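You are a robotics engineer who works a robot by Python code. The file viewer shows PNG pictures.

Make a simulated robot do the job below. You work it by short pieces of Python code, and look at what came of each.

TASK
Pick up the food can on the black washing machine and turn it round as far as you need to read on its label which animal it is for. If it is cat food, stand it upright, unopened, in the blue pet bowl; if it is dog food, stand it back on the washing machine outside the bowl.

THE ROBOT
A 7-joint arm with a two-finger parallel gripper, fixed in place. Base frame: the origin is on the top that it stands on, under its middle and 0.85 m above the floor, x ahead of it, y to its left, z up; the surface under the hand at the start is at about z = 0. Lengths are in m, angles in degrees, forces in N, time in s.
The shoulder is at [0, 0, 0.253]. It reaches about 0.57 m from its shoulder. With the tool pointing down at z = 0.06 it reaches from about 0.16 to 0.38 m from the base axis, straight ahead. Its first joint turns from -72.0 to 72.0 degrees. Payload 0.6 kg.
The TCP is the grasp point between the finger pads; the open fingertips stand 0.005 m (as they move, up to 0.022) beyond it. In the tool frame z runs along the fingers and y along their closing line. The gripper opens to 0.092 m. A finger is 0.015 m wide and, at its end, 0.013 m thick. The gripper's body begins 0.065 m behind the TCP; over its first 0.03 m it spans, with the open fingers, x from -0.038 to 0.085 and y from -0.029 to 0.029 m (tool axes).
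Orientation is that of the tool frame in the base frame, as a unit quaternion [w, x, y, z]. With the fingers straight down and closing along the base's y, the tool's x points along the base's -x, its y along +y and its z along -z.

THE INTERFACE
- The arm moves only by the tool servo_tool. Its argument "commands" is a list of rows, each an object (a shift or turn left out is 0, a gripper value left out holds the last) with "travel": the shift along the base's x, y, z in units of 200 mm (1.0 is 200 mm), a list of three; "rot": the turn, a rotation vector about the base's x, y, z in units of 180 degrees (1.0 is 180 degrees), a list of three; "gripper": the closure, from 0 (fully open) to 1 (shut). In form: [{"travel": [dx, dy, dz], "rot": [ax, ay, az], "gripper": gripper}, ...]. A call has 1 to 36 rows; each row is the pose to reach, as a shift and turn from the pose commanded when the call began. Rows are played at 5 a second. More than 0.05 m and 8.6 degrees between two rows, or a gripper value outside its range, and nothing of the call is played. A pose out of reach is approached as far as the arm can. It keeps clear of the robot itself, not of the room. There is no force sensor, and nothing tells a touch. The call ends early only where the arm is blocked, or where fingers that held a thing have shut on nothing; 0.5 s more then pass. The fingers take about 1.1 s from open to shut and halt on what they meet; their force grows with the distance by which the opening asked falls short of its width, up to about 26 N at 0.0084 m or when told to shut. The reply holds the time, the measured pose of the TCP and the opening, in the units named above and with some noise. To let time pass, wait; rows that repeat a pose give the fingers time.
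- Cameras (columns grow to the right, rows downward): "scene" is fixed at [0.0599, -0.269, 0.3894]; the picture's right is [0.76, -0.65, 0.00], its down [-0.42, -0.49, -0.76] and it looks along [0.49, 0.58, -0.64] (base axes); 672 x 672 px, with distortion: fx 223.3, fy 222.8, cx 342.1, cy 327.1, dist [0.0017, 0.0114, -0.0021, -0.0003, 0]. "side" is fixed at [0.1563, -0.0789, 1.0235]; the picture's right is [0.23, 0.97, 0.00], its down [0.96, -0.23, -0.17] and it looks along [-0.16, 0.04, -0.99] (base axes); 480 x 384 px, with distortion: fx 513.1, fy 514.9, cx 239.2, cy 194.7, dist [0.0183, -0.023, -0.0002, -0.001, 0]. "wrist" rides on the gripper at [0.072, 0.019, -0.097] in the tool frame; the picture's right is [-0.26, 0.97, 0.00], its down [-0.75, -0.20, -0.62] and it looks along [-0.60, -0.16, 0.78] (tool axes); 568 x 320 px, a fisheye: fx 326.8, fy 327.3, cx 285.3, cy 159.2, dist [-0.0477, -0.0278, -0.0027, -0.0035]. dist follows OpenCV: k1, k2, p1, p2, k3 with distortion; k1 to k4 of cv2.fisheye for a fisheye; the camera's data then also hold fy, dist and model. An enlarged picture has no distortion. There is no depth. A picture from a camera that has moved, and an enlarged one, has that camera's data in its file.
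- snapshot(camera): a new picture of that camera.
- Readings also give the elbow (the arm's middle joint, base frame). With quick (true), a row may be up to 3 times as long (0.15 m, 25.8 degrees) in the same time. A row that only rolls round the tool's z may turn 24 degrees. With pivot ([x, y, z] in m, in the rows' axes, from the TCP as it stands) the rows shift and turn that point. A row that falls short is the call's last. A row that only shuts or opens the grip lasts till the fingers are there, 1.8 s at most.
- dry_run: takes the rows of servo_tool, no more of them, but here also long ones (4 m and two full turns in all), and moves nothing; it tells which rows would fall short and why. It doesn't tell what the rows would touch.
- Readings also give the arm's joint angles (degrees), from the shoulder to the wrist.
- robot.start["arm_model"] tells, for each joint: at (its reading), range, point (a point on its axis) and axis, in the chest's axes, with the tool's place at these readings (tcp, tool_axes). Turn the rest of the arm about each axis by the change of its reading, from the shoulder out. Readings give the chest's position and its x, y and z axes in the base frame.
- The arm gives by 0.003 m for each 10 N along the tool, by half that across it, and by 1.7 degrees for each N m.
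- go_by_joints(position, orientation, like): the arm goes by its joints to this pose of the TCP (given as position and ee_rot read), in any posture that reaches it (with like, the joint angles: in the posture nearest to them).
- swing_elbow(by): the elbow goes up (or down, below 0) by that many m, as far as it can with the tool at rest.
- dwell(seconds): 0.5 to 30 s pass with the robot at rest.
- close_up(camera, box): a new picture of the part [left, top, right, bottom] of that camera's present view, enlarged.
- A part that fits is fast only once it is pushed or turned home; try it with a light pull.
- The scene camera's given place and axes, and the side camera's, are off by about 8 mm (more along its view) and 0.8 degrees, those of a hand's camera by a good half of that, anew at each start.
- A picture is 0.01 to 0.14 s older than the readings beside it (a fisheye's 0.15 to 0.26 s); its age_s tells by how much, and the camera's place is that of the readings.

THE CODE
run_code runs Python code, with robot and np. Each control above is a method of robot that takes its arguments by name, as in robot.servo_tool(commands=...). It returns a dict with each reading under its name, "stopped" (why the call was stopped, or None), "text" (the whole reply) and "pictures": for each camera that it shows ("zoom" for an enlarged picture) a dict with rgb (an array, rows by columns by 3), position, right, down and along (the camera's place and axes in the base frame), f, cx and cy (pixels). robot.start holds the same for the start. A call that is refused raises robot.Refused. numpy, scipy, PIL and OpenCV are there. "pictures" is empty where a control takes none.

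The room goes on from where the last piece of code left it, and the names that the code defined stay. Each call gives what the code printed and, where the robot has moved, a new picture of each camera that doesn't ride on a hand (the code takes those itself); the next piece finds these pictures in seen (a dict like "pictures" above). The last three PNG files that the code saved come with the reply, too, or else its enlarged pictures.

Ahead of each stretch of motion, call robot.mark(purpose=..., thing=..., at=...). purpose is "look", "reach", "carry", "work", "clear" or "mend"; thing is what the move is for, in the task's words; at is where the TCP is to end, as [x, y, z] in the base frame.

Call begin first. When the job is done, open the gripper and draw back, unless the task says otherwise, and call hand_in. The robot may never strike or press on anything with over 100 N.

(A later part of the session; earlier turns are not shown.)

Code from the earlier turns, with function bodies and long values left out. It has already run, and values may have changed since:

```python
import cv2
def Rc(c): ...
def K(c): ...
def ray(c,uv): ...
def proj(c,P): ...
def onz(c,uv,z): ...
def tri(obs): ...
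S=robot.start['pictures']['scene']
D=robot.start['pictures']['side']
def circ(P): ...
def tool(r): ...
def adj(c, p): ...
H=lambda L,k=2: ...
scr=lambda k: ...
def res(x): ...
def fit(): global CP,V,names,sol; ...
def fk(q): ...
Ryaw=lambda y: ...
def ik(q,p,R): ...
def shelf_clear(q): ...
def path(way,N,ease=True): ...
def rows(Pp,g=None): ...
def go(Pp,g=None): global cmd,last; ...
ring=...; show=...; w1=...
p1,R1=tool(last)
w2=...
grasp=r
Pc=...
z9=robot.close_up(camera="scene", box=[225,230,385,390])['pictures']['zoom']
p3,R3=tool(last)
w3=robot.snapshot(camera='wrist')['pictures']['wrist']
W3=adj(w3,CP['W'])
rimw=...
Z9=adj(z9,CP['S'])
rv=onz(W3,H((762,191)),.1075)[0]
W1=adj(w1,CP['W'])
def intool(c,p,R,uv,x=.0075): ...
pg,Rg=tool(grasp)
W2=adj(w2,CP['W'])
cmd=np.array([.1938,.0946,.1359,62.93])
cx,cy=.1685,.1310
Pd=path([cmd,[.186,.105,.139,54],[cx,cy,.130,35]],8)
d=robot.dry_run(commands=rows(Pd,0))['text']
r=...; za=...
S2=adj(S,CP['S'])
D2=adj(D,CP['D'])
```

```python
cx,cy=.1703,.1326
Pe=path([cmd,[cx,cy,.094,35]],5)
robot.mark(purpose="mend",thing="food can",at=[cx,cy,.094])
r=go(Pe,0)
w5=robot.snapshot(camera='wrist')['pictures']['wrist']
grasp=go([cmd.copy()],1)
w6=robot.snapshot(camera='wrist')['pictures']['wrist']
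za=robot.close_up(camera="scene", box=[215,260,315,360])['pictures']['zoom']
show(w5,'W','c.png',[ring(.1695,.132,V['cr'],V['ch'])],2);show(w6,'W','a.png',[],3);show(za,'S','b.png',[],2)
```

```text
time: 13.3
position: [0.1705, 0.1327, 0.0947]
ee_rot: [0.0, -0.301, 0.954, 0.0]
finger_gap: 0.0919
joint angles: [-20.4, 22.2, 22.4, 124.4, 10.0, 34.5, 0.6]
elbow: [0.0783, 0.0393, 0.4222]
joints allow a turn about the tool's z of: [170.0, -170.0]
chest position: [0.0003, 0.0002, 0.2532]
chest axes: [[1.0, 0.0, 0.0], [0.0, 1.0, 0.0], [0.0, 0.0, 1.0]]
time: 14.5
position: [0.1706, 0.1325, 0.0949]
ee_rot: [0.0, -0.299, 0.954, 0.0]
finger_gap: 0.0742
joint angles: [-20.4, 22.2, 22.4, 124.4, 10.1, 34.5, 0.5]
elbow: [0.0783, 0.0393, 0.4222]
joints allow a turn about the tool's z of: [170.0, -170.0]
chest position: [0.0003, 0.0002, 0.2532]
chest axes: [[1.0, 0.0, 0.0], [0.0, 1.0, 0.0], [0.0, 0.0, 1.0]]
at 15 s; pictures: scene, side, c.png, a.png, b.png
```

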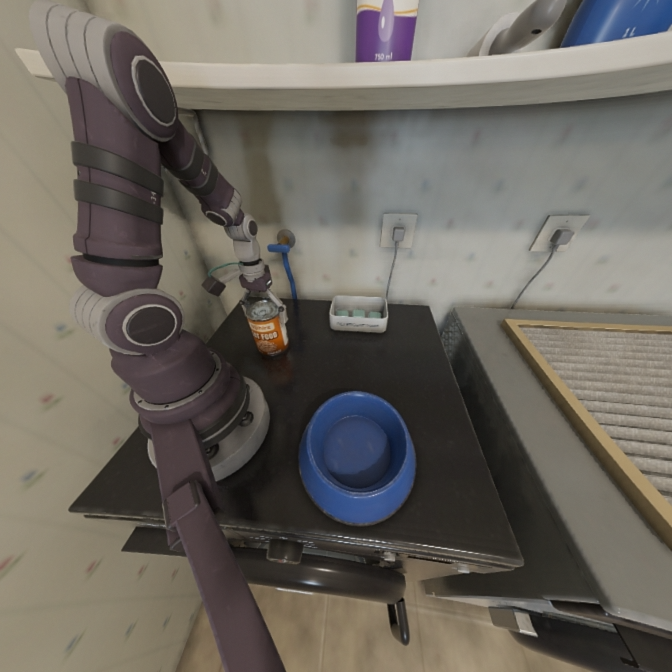

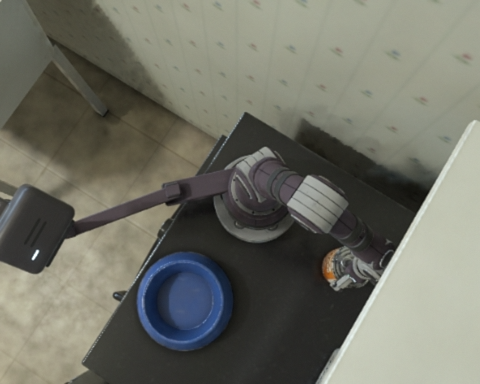

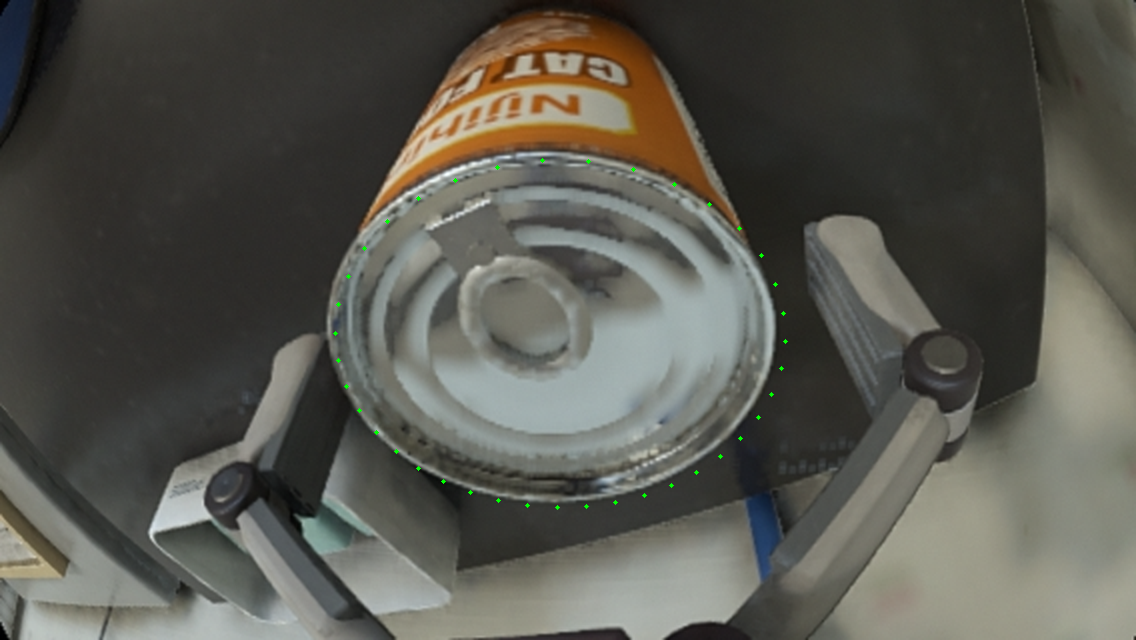

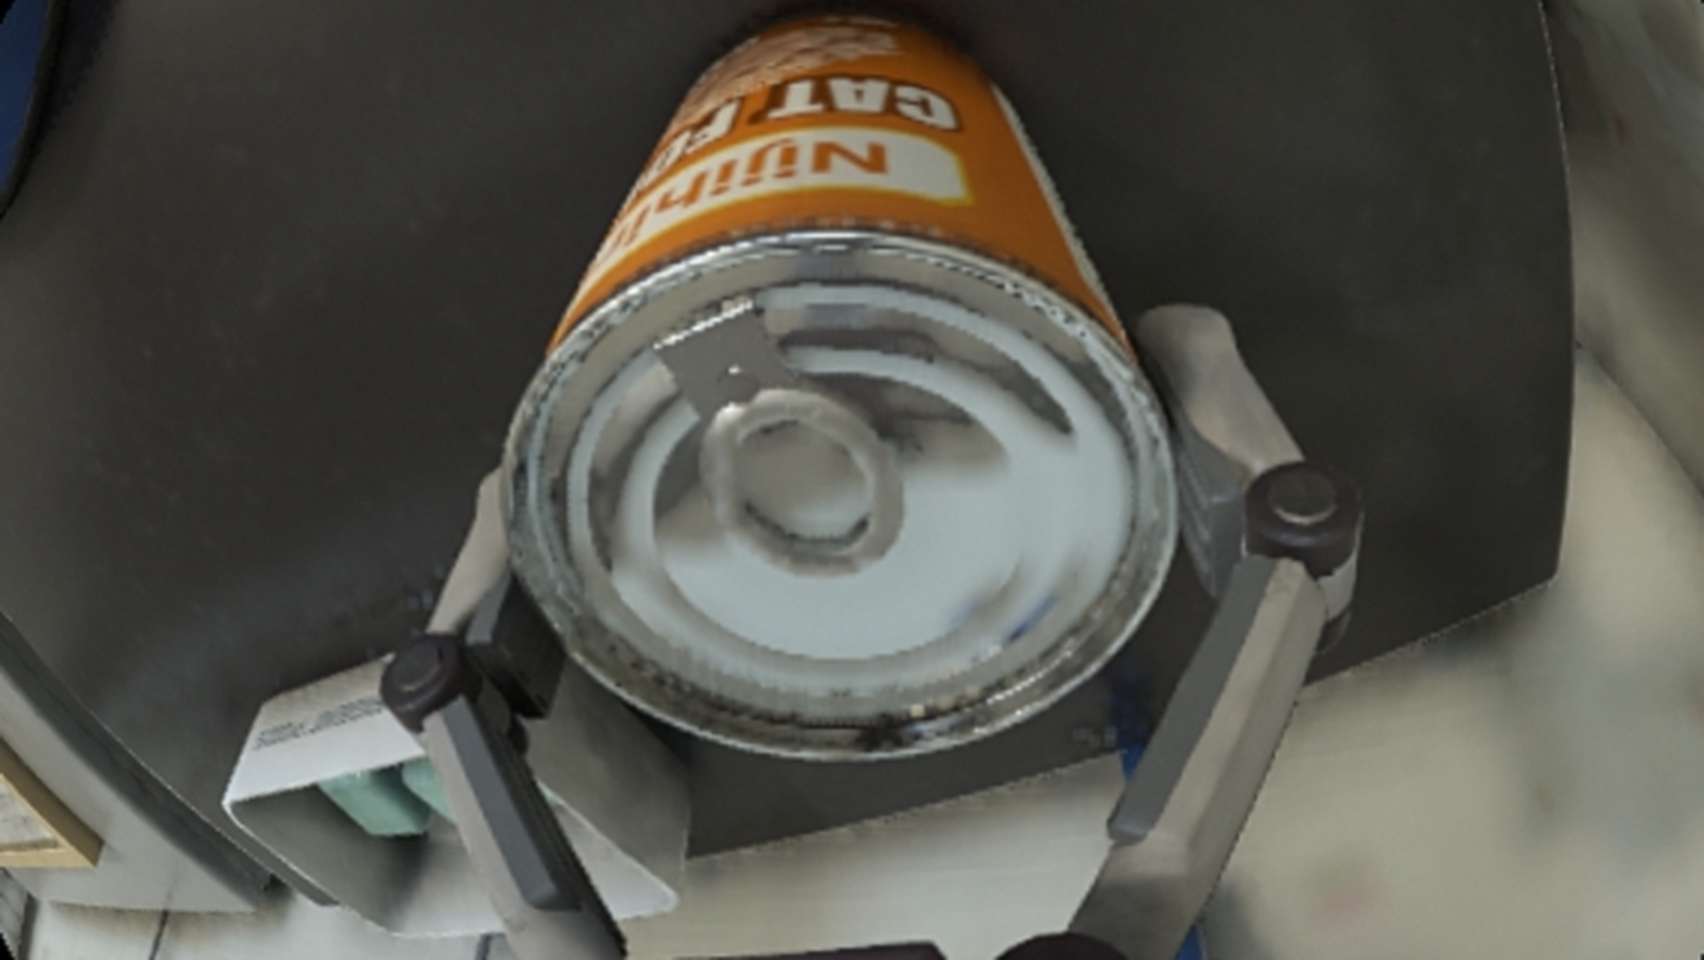

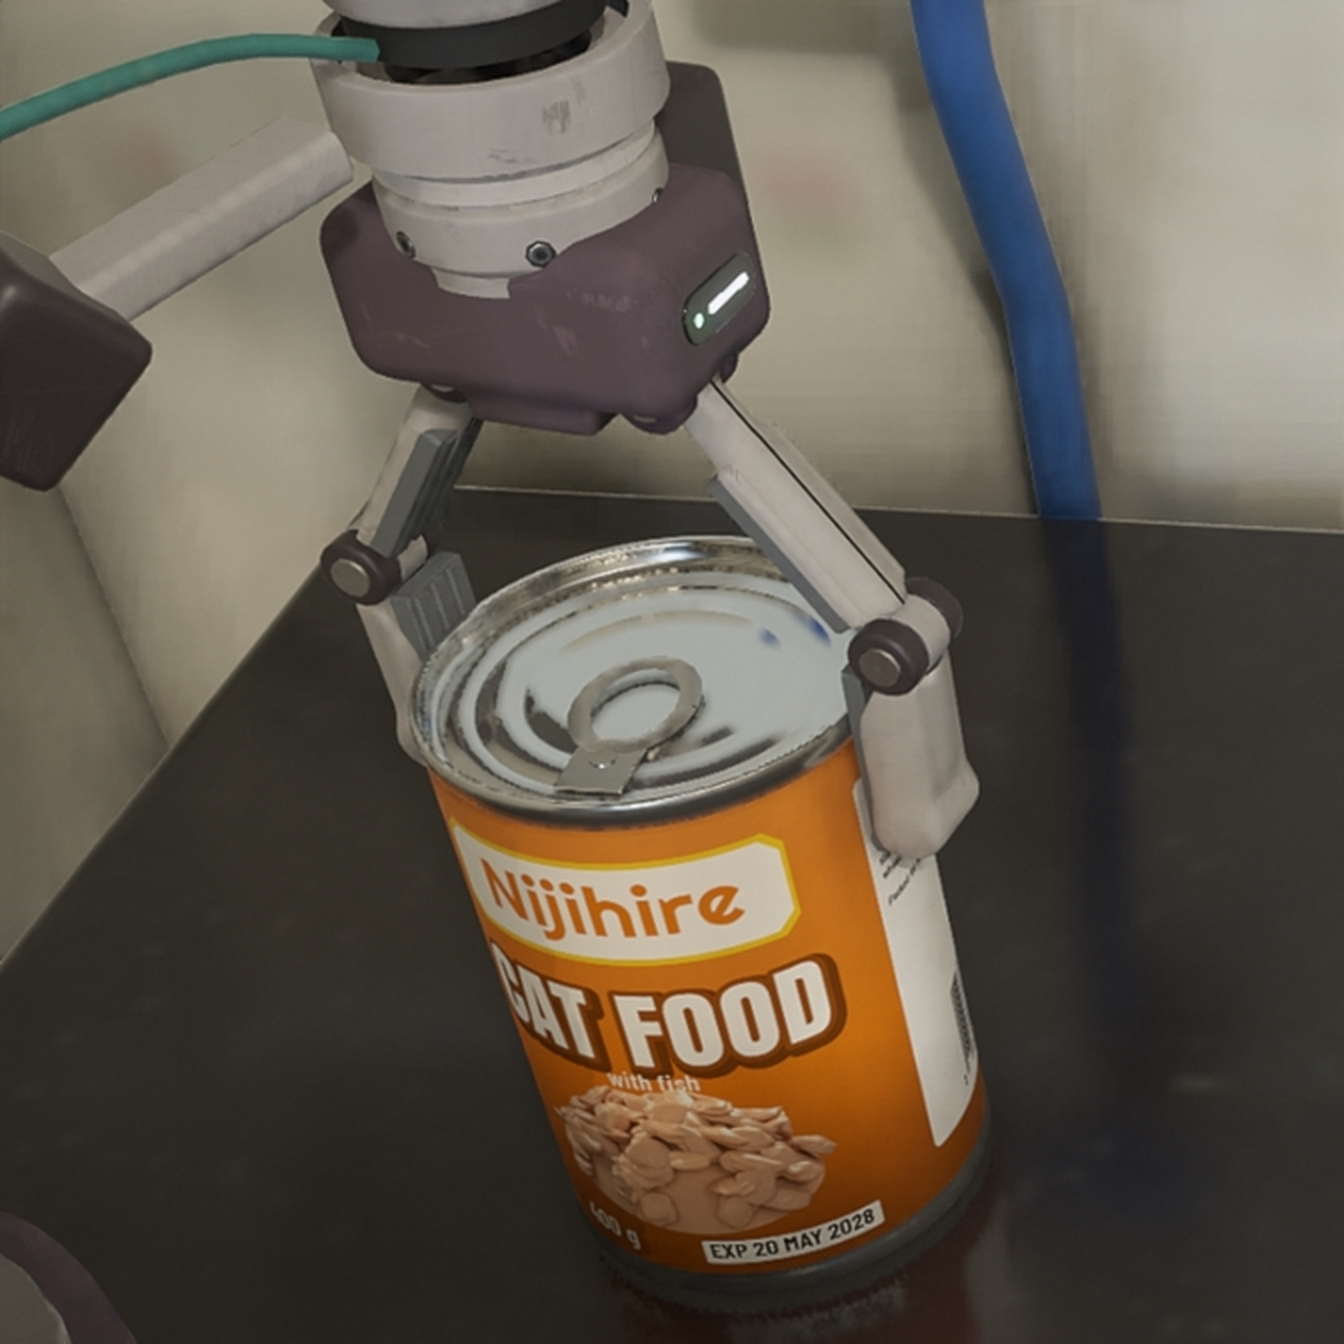

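```python
def slip(a,b):
    g=lambda c:cv2.cvtColor(c['rgb'],cv2.COLOR_RGB2GRAY)
    m=np.zeros((320,568),np.uint8);m[25:72,235:320]=255;m[100:195,220:305]=255
    p=cv2.goodFeaturesToTrack(g(a),40,.02,4,mask=m);q,s,_=cv2.calcOpticalFlowPyrLK(g(a),g(b),p,None)
    d=(q-p)[:,0];top=p[:,0,1]<80
    return np.median(d[top],0),np.median(d[~top],0)
robot.mark(purpose="carry",thing="food can",at=[cx,cy,.108])
r=go(path([cmd,[cx,cy,.108,35]],4),1)
w7=robot.snapshot(camera='wrist')['pictures']['wrist']
za=robot.close_up(camera="scene", box=[215,260,315,360])['pictures']['zoom']
w8=robot.snapshot(camera='wrist')['pictures']['wrist']
print(slip(w6,w7),slip(w6,w8))
show(w8,'W','a.png',[],3);show(za,'S','b.png',[],2)
```

```text
time: 15.8
position: [0.1701, 0.1328, 0.1091]
ee_rot: [0.0, -0.301, 0.954, 0.0]
finger_gap: 0.0742
joint angles: [-19.8, 19.1, 22.7, 123.5, 9.3, 38.4, 0.7]
elbow: [0.0727, 0.0389, 0.4254]
joints allow a turn about the tool's z of: [170.0, -170.0]
chest position: [0.0003, 0.0002, 0.2532]
chest axes: [[1.0, 0.0, 0.0], [0.0, 1.0, 0.0], [0.0, 0.0, 1.0]]
(array([ 0.1382, -0.1184], dtype=float32), array([-0.071 , -0.0161], dtype=float32)) (array([ 0.1868, -0.1486], dtype=float32), array([-0.0663, -0.0269], dtype=float32))
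at 16 s; pictures: scene, side, a.png, b.png
```

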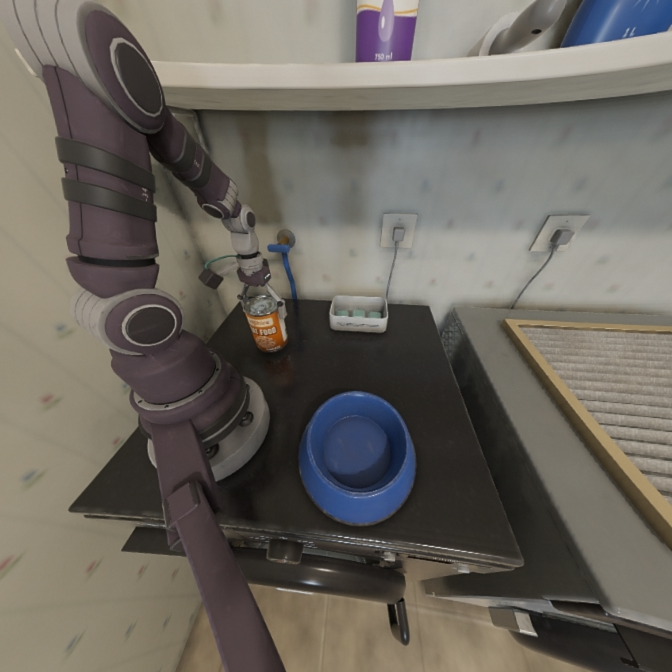

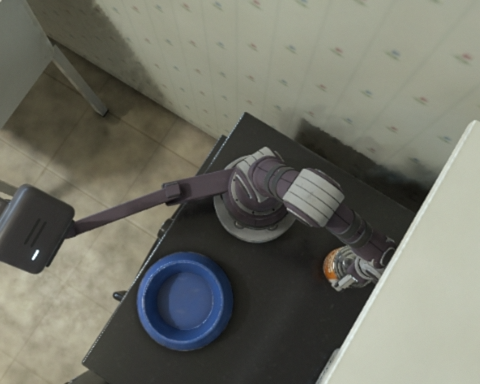

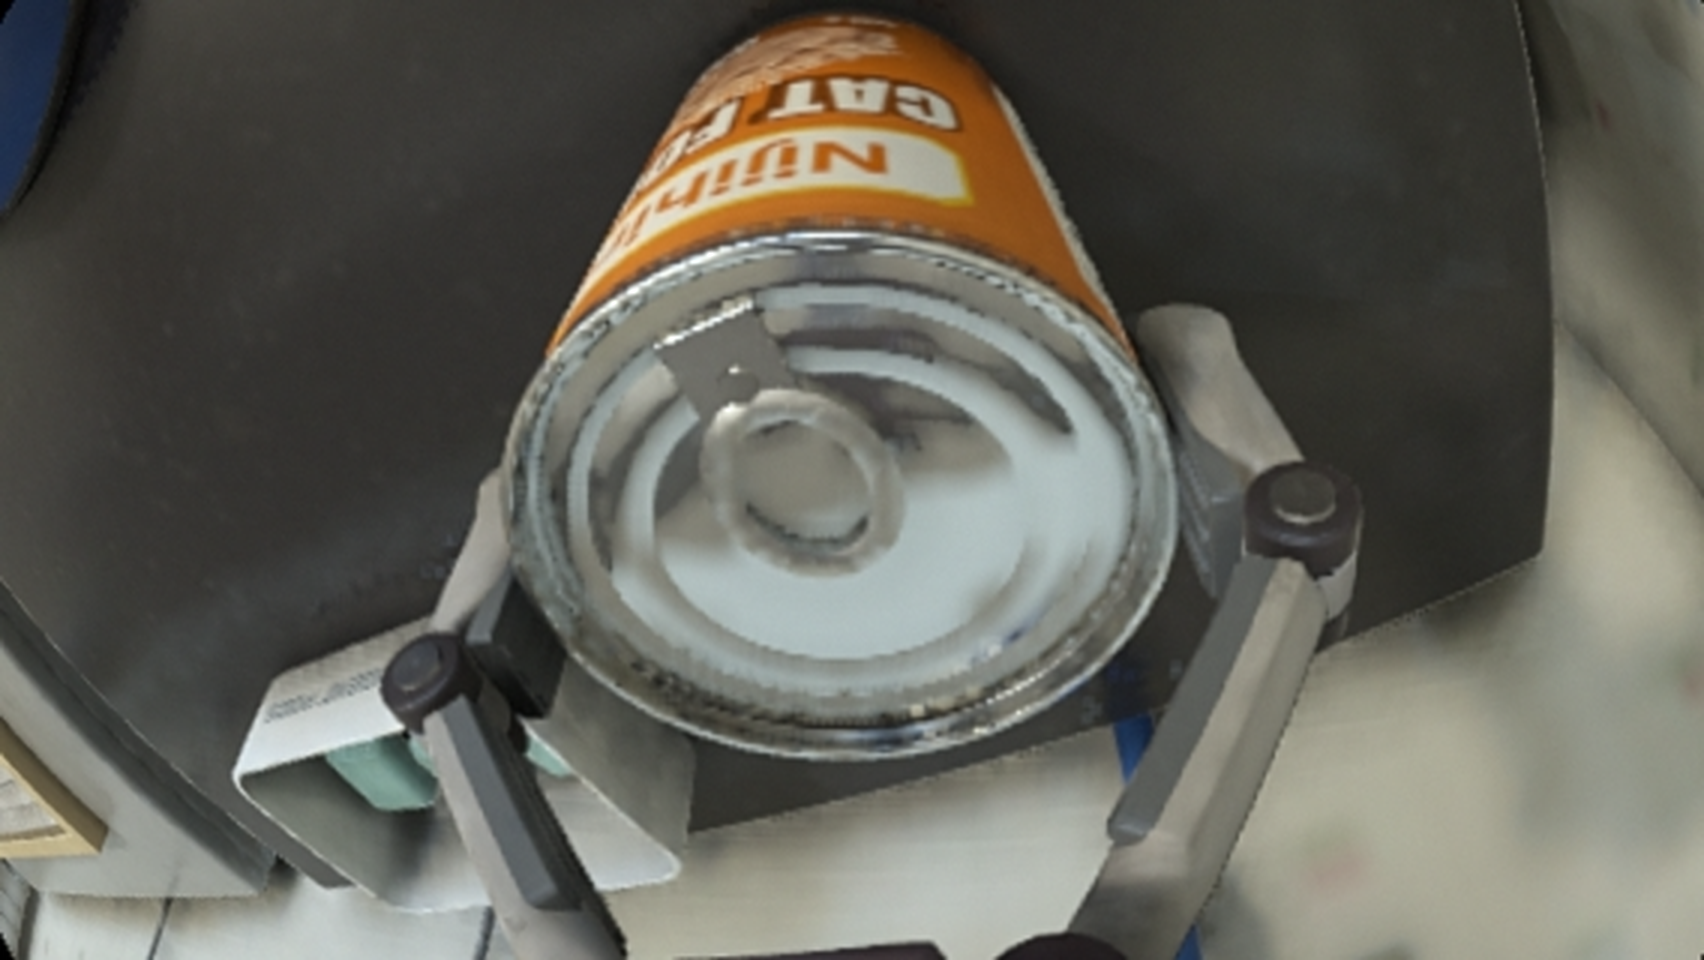

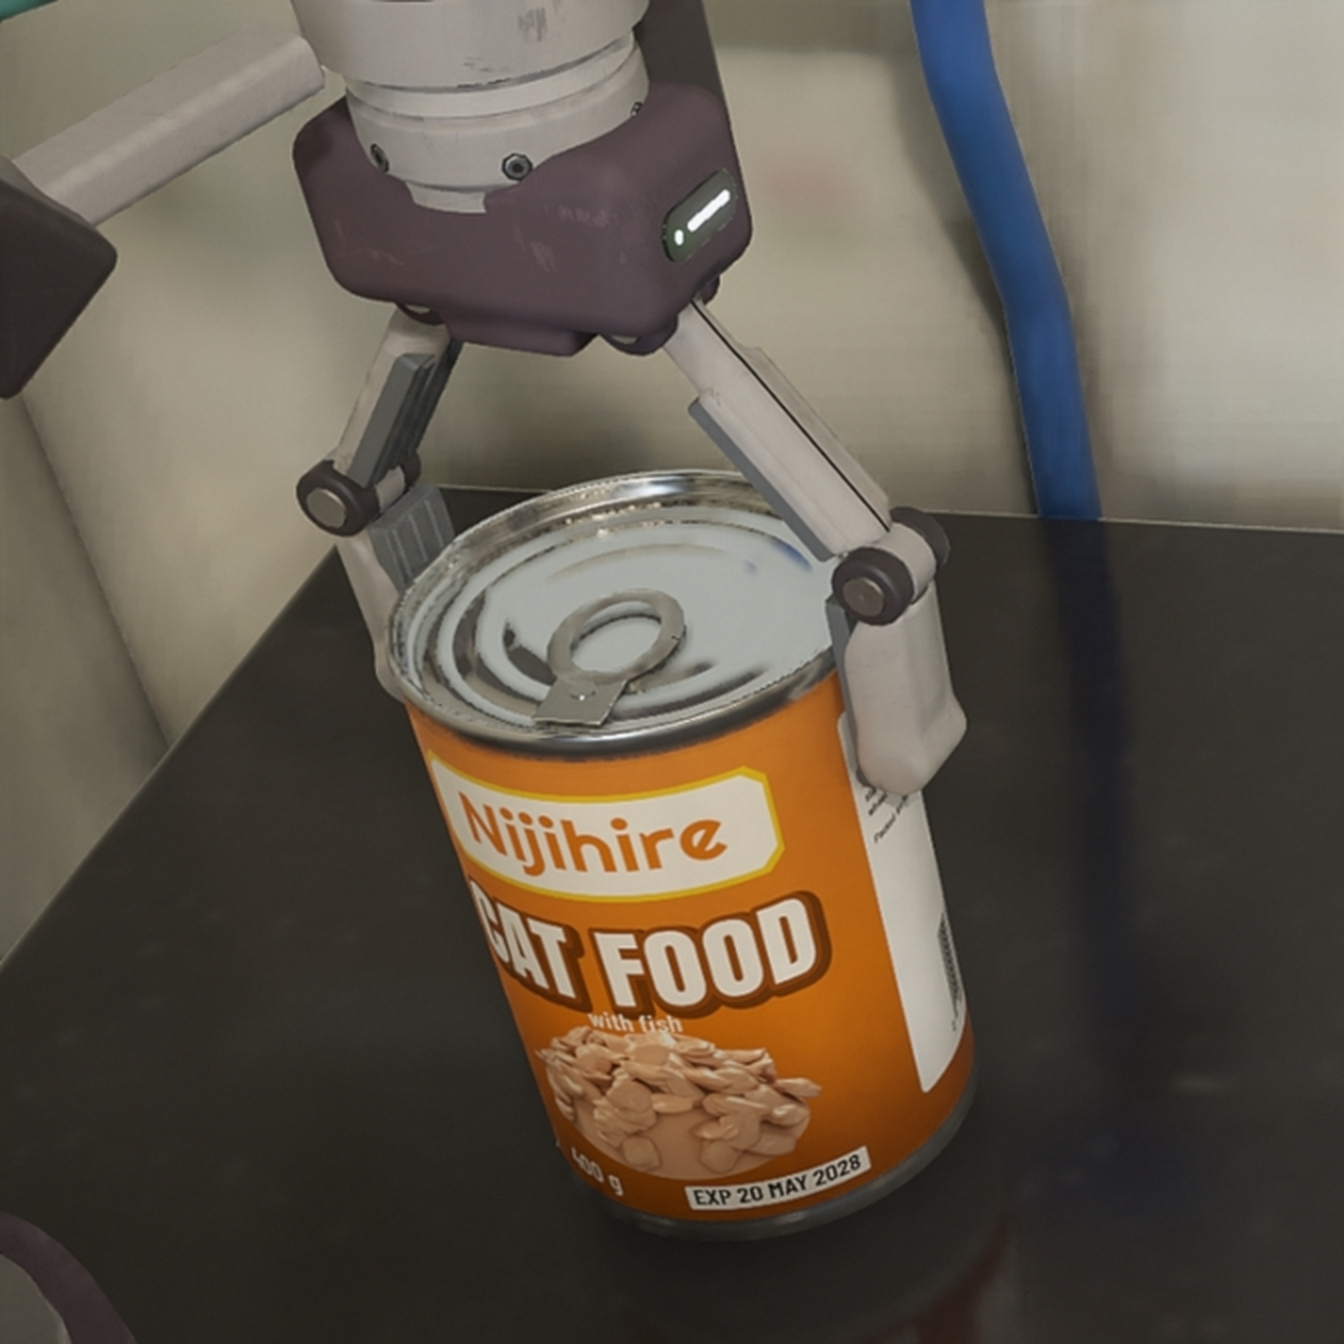

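```python
bx,by=.1604,-.180
Pf=path([cmd,[.195,.05,.135,20],[.20,-.045,.171,2],[.181,-.13,.174,-15],[bx,by,.168,-25]],20)
q=last['joint angles'];cl=[]
for p in Pf:
    q=ik(q,p[:3],Ryaw(p[3]));cl.append(round(float(shelf_clear(q)),3))
d=robot.dry_run(commands=rows(Pf,1))['text'];print(d,cl,q.round(),fk(q)[2][3:6])
if 'every row' in d and min(cl)>.018:
    robot.mark(purpose="carry",thing="food can to the blue pet bowl",at=[bx,by,.105])
    r=go(Pf,1)
    w9=robot.snapshot(camera='wrist')['pictures']['wrist'];print(slip(w6,w9))
    zb=robot.close_up(camera="side", box=[115,245,255,357])['pictures']['zoom']
    za=robot.close_up(camera="scene", box=[240,290,490,540])['pictures']['zoom']
    B=[ring(V['bx'],V['by'],V['brr'],V['bh']),ring(V['bx'],V['by'],V['brf'],V['bf'])]
    show(w9,'W','a.png',B,3);show(za,'S','b.png',B,1);show(zb,'D','c.png',B,2)
```

```text
every row is in reach [0.04, 0.041, 0.042, 0.044, 0.046, 0.048, 0.051, 0.052, 0.056, 0.06, 0.067, 0.078, 0.091, 0.106, 0.12, 0.132, 0.139, 0.141, 0.143, 0.144] [ 34.  14. -19. 108.  -9.  58. -20.] [[ 0.053  -0.0438  0.4318]
 [ 0.1318 -0.152   0.3768]
 [ 0.1604 -0.18    0.352 ]]
time: 20.3
position: [0.1589, -0.1787, 0.169]
ee_rot: [0.0, 0.217, 0.976, 0.002]
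finger_gap: 0.0742
joint angles: [33.5, 14.3, -19.3, 107.8, -9.5, 58.5, -19.1]
elbow: [0.0509, -0.0471, 0.433]
joints allow a turn about the tool's z of: [200.0, -160.0]
chest position: [0.0003, 0.0002, 0.2532]
chest axes: [[1.0, 0.0, 0.0], [0.0, 1.0, 0.0], [0.0, 0.0, 1.0]]
(array([ 0.0831, -0.0199], dtype=float32), array([17.1964,  0.9937], dtype=float32))
at 20 s; pictures: scene, side, a.png, b.png, c.png
```

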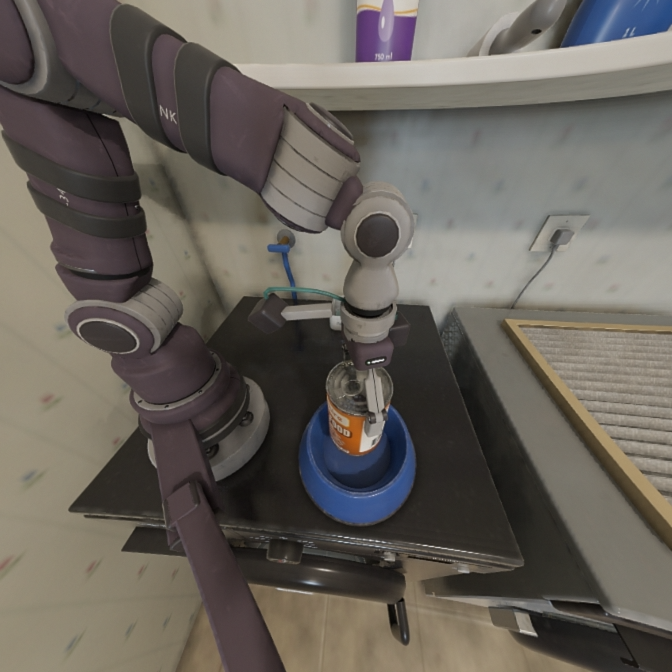

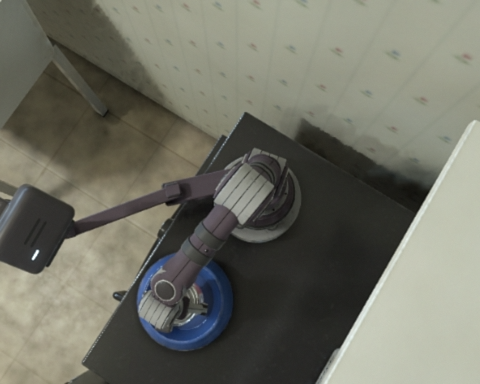

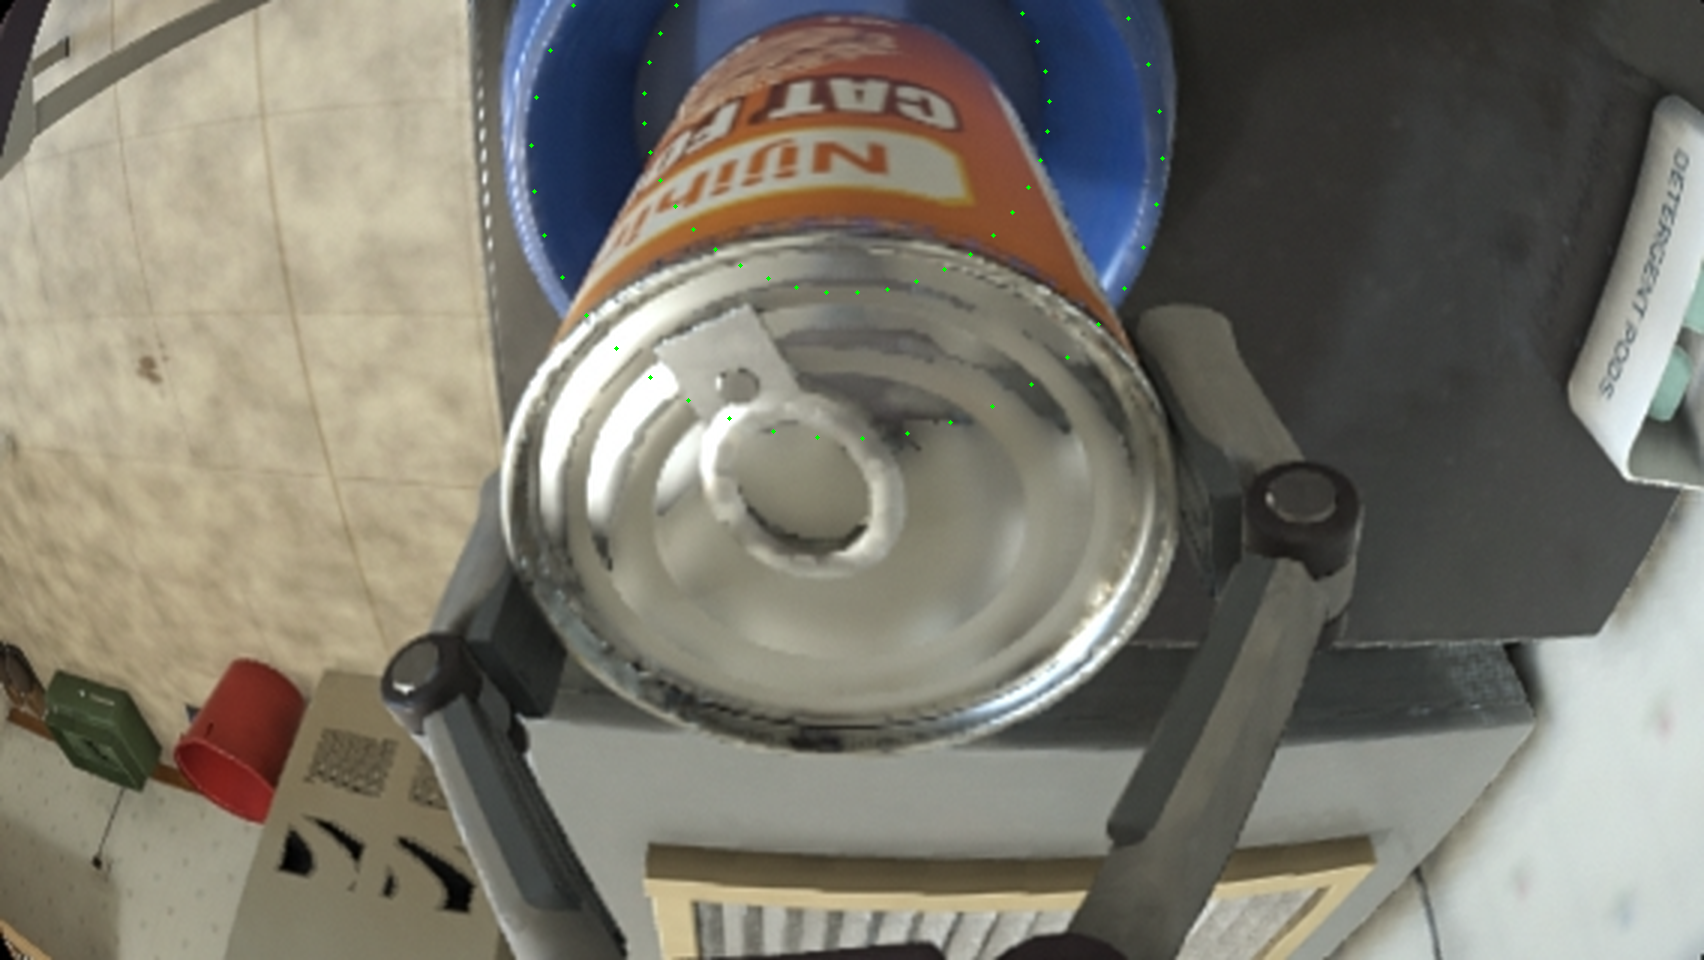

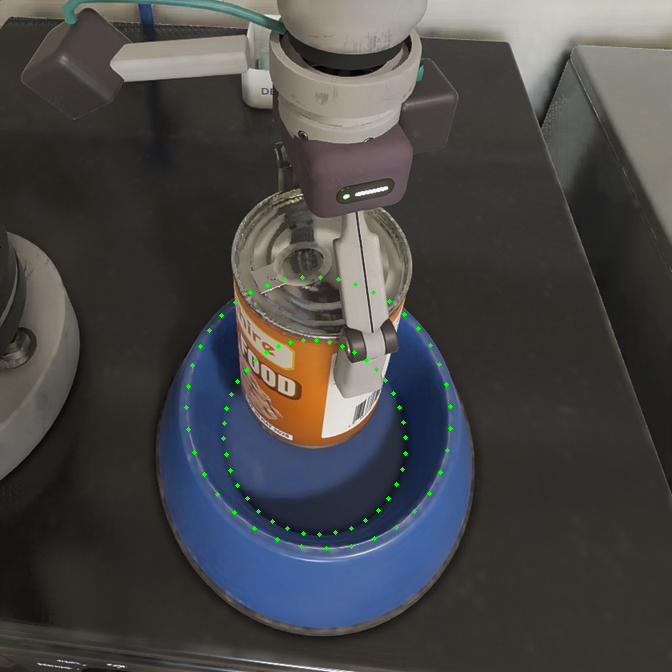

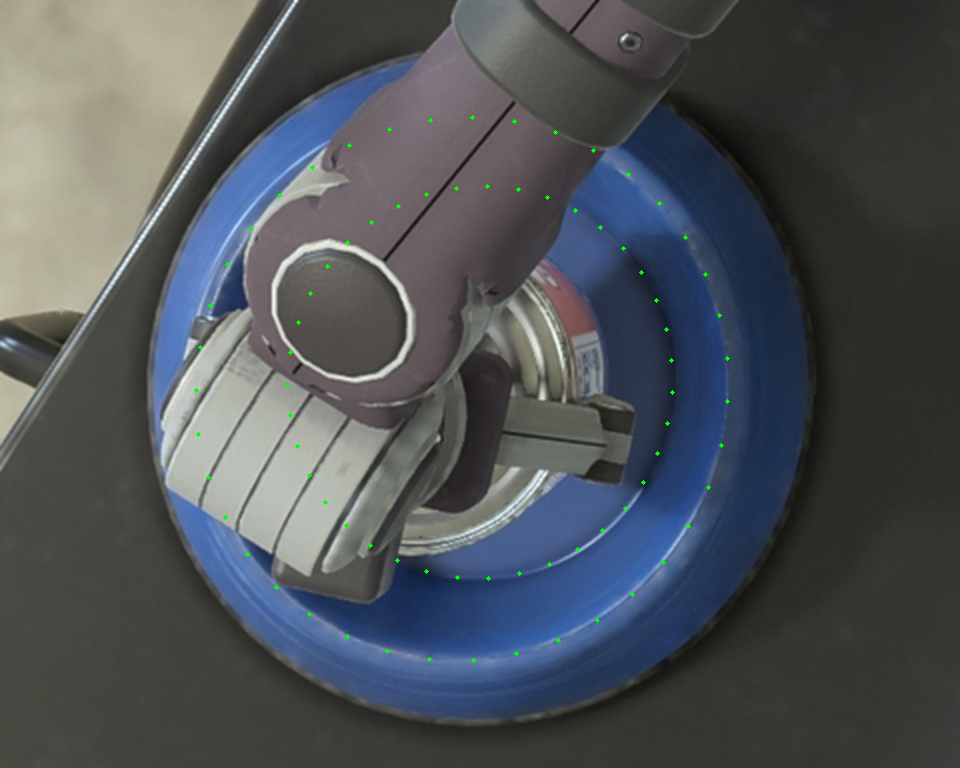

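```python
bx,by=.160,-.181
robot.mark(purpose="carry",thing="food can into the blue pet bowl",at=[bx,by,.103])
r=go(path([cmd,[bx,by,.103,-25]],9),1)
w10=robot.snapshot(camera='wrist')['pictures']['wrist'];print(slip(w9,w10))
za=robot.close_up(camera="scene", box=[275,360,445,530])['pictures']['zoom']
p,_=tool(r)
show(w10,'W','a.png',B,2);show(za,'S','b.png',[ring(p[0],p[1],V['cr'],p[2]-.0949)],2)
```

```text
time: 22.5
position: [0.1607, -0.1812, 0.1057]
ee_rot: [0.0, 0.217, 0.976, 0.001]
finger_gap: 0.0742
joint angles: [34.9, 25.3, -18.6, 114.2, -10.7, 41.3, -19.7]
elbow: [0.0769, -0.0642, 0.4147]
joints allow a turn about the tool's z of: [200.0, -160.0]
chest position: [0.0003, 0.0002, 0.2532]
chest axes: [[1.0, 0.0, 0.0], [0.0, 1.0, 0.0], [0.0, 0.0, 1.0]]
(array([-23.121 ,  12.4529], dtype=float32), array([-0.3661,  0.1188], dtype=float32))
at 22 s; pictures: scene, side, a.png, b.png
```

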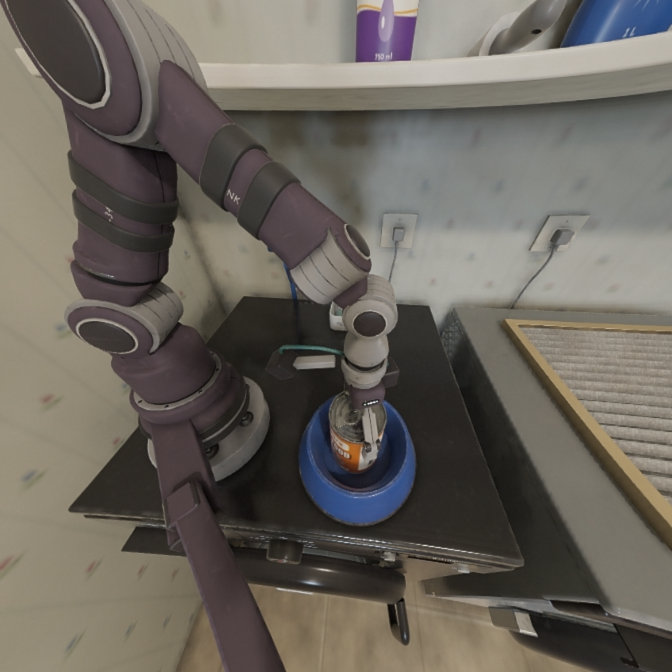

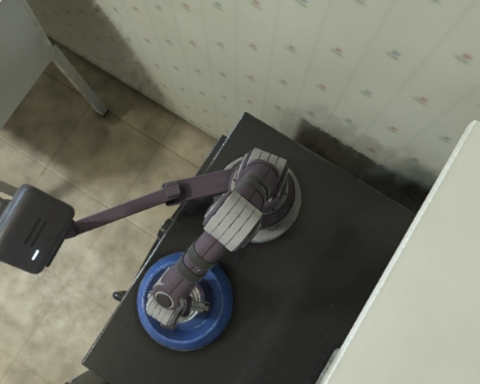

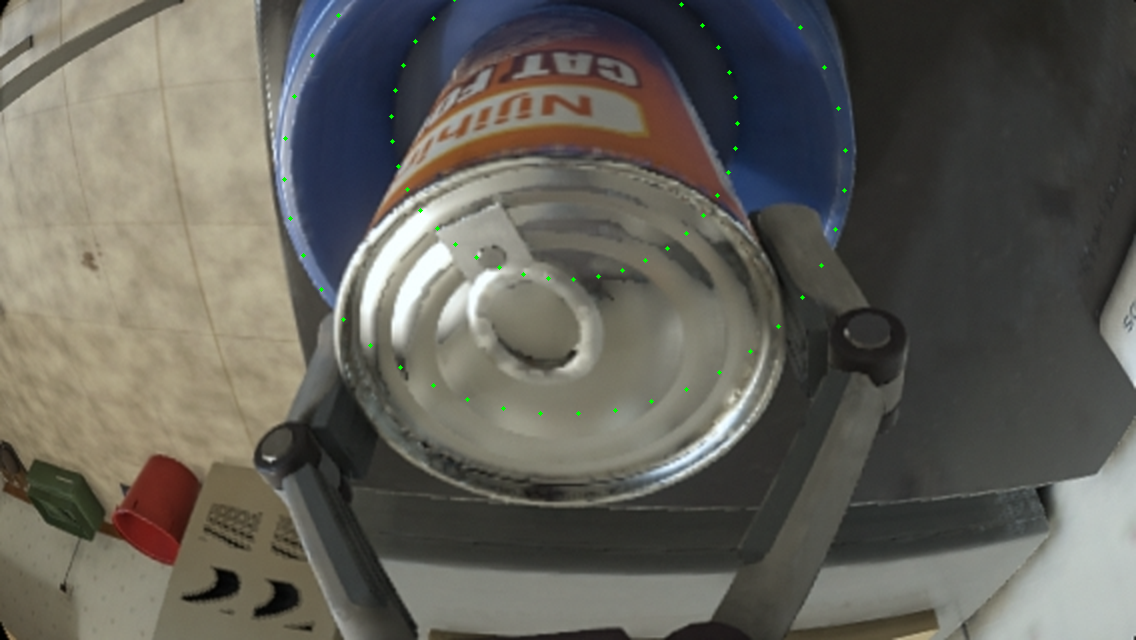

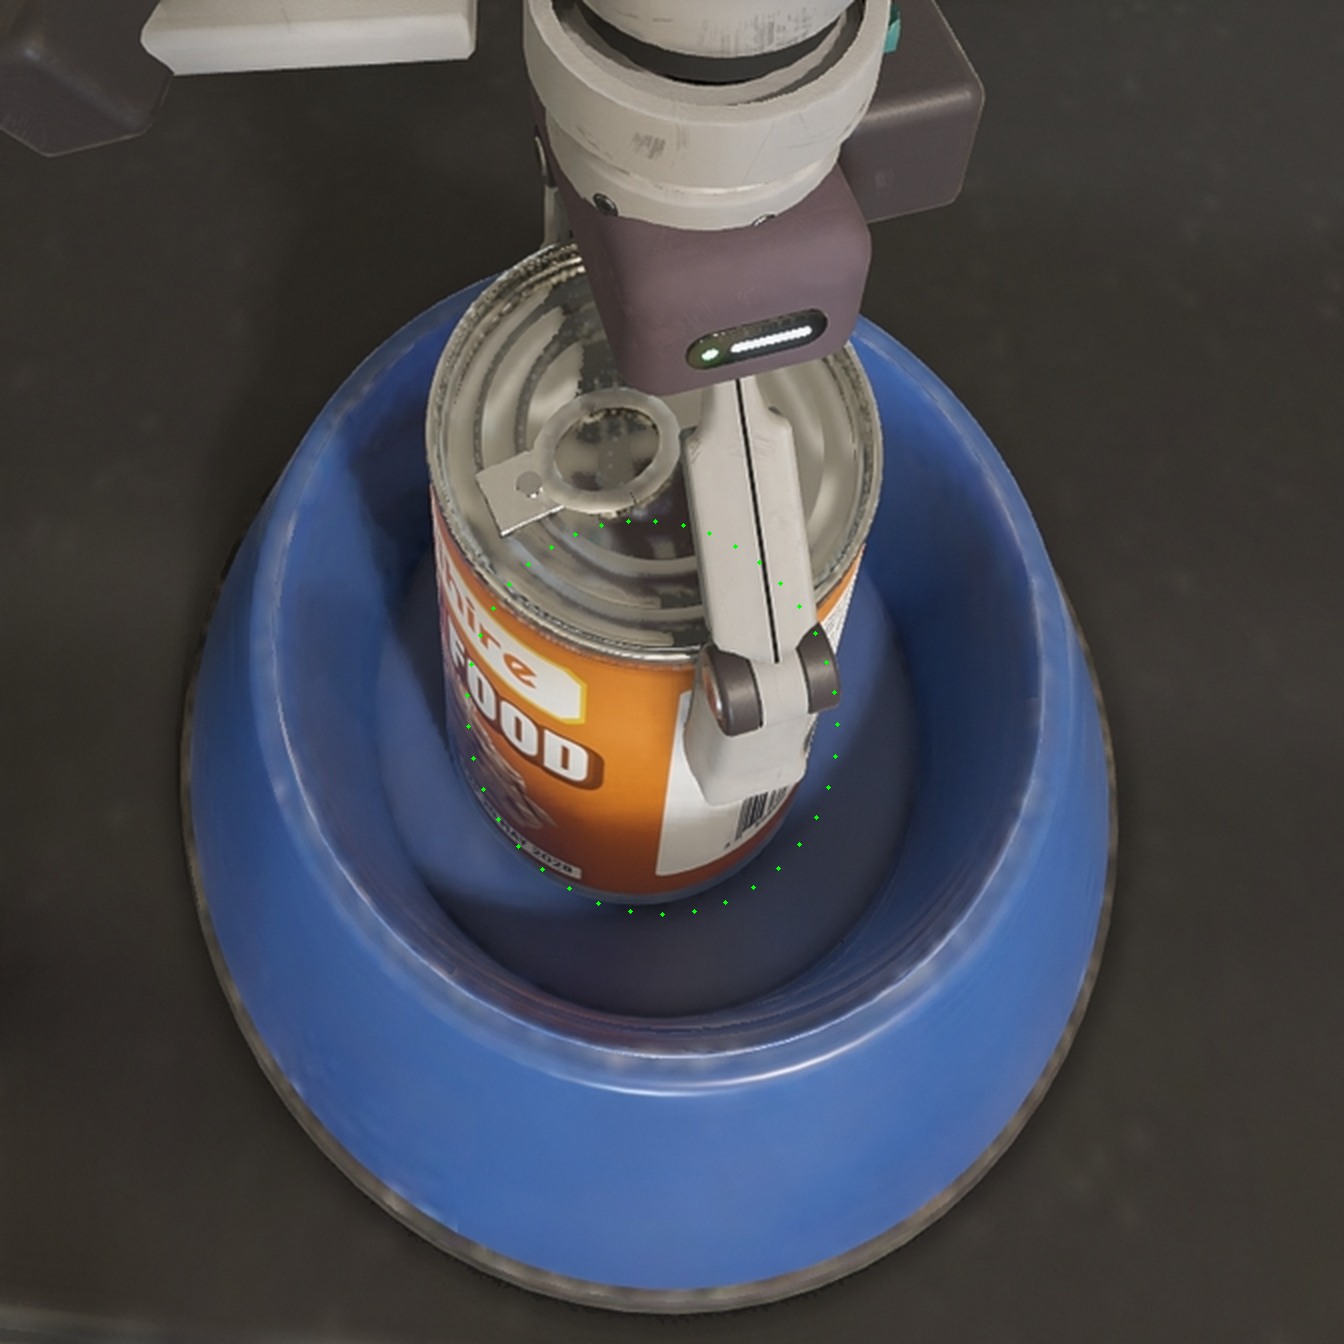

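```python
Pg=path([cmd,[bx,by,.15,-25],[.17,-.15,.215,-20]],7)
d=robot.dry_run(commands=rows(Pg,0))['text'];print(d)
if 'every row' in d:
    robot.mark(purpose="clear",thing="food can",at=Pg[-1,:3].tolist())
    r=go([cmd.copy()],0)
    if r['finger_gap']>.088: r=go(Pg,0)
w11=robot.snapshot(camera='wrist')['pictures']['wrist']
za=robot.close_up(camera="scene", box=[275,360,445,530])['pictures']['zoom']
zb=robot.close_up(camera="side", box=[115,245,255,357])['pictures']['zoom']
show(w11,'W','a.png',[],2);show(za,'S','b.png',B[:1],1);show(zb,'D','c.png',B[:1],2)
```

```text
every row is in reach
time: 23.2
position: [0.16, -0.1808, 0.1041]
ee_rot: [0.0, 0.217, 0.976, 0.001]
finger_gap: 0.0914
joint angles: [34.9, 25.5, -18.6, 114.3, -10.7, 41.0, -19.7]
elbow: [0.0808, -0.063, 0.4151]
joints allow a turn about the tool's z of: [200.0, -160.0]
chest position: [0.0003, 0.0002, 0.2532]
chest axes: [[1.0, 0.0, 0.0], [0.0, 1.0, 0.0], [0.0, 0.0, 1.0]]
time: 25.2
position: [0.1699, -0.1489, 0.2159]
ee_rot: [0.002, 0.174, 0.985, -0.001]
finger_gap: 0.0914
joint angles: [26.4, 4.9, -16.6, 104.3, -4.3, 70.7, -19.0]
elbow: [0.0319, -0.0241, 0.4409]
joints allow a turn about the tool's z of: [190.0, -190.0]
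chest position: [0.0003, 0.0002, 0.2532]
chest axes: [[1.0, 0.0, 0.0], [0.0, 1.0, 0.0], [0.0, 0.0, 1.0]]
at 25 s; pictures: scene, side, a.png, b.png, c.png
```

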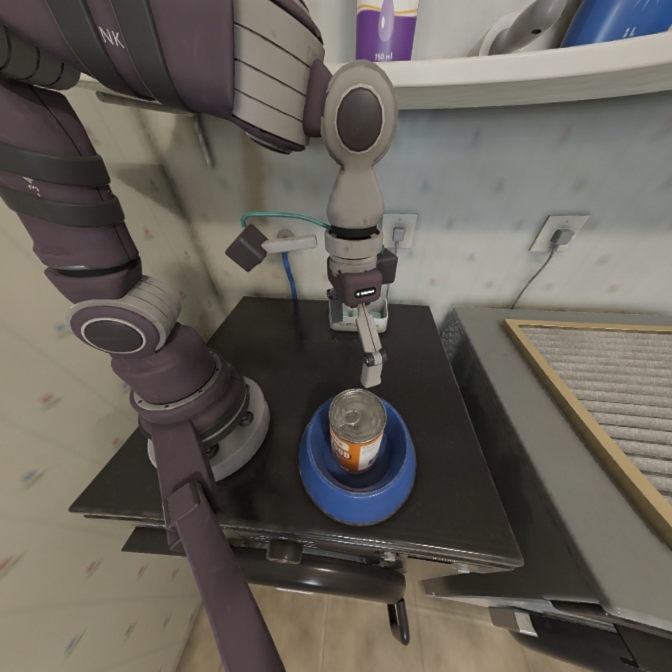

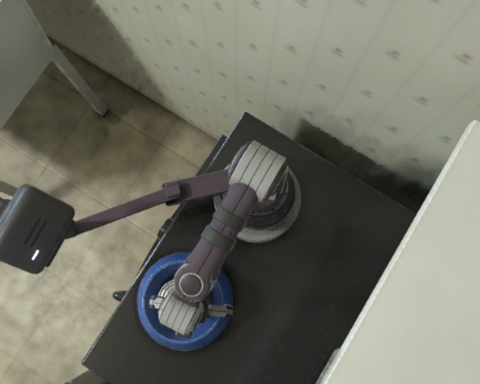

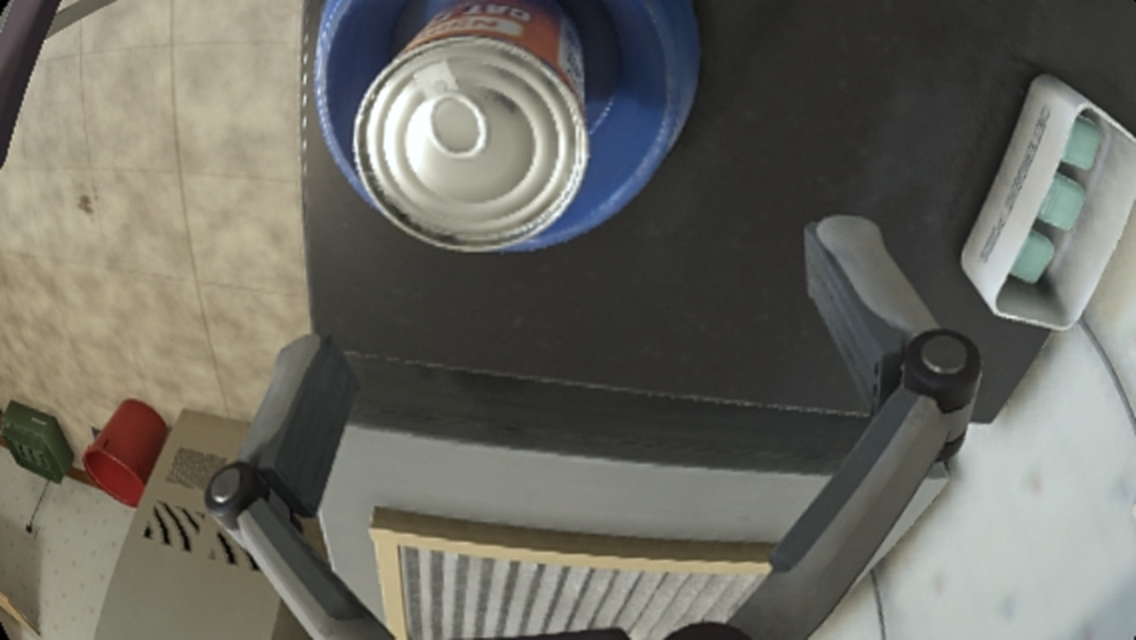

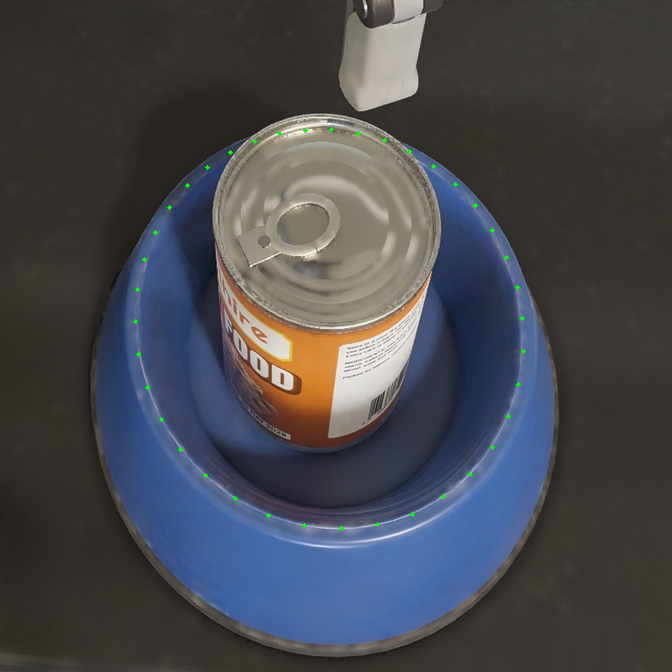

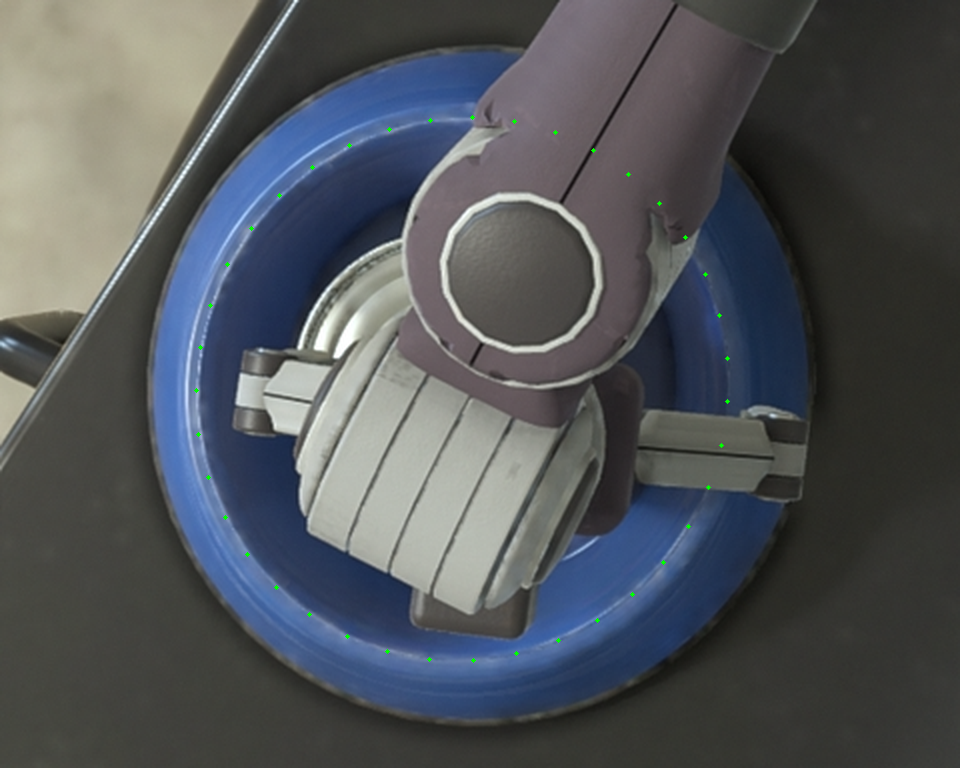

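Request:
hand_in()

```text
Handed in.
```

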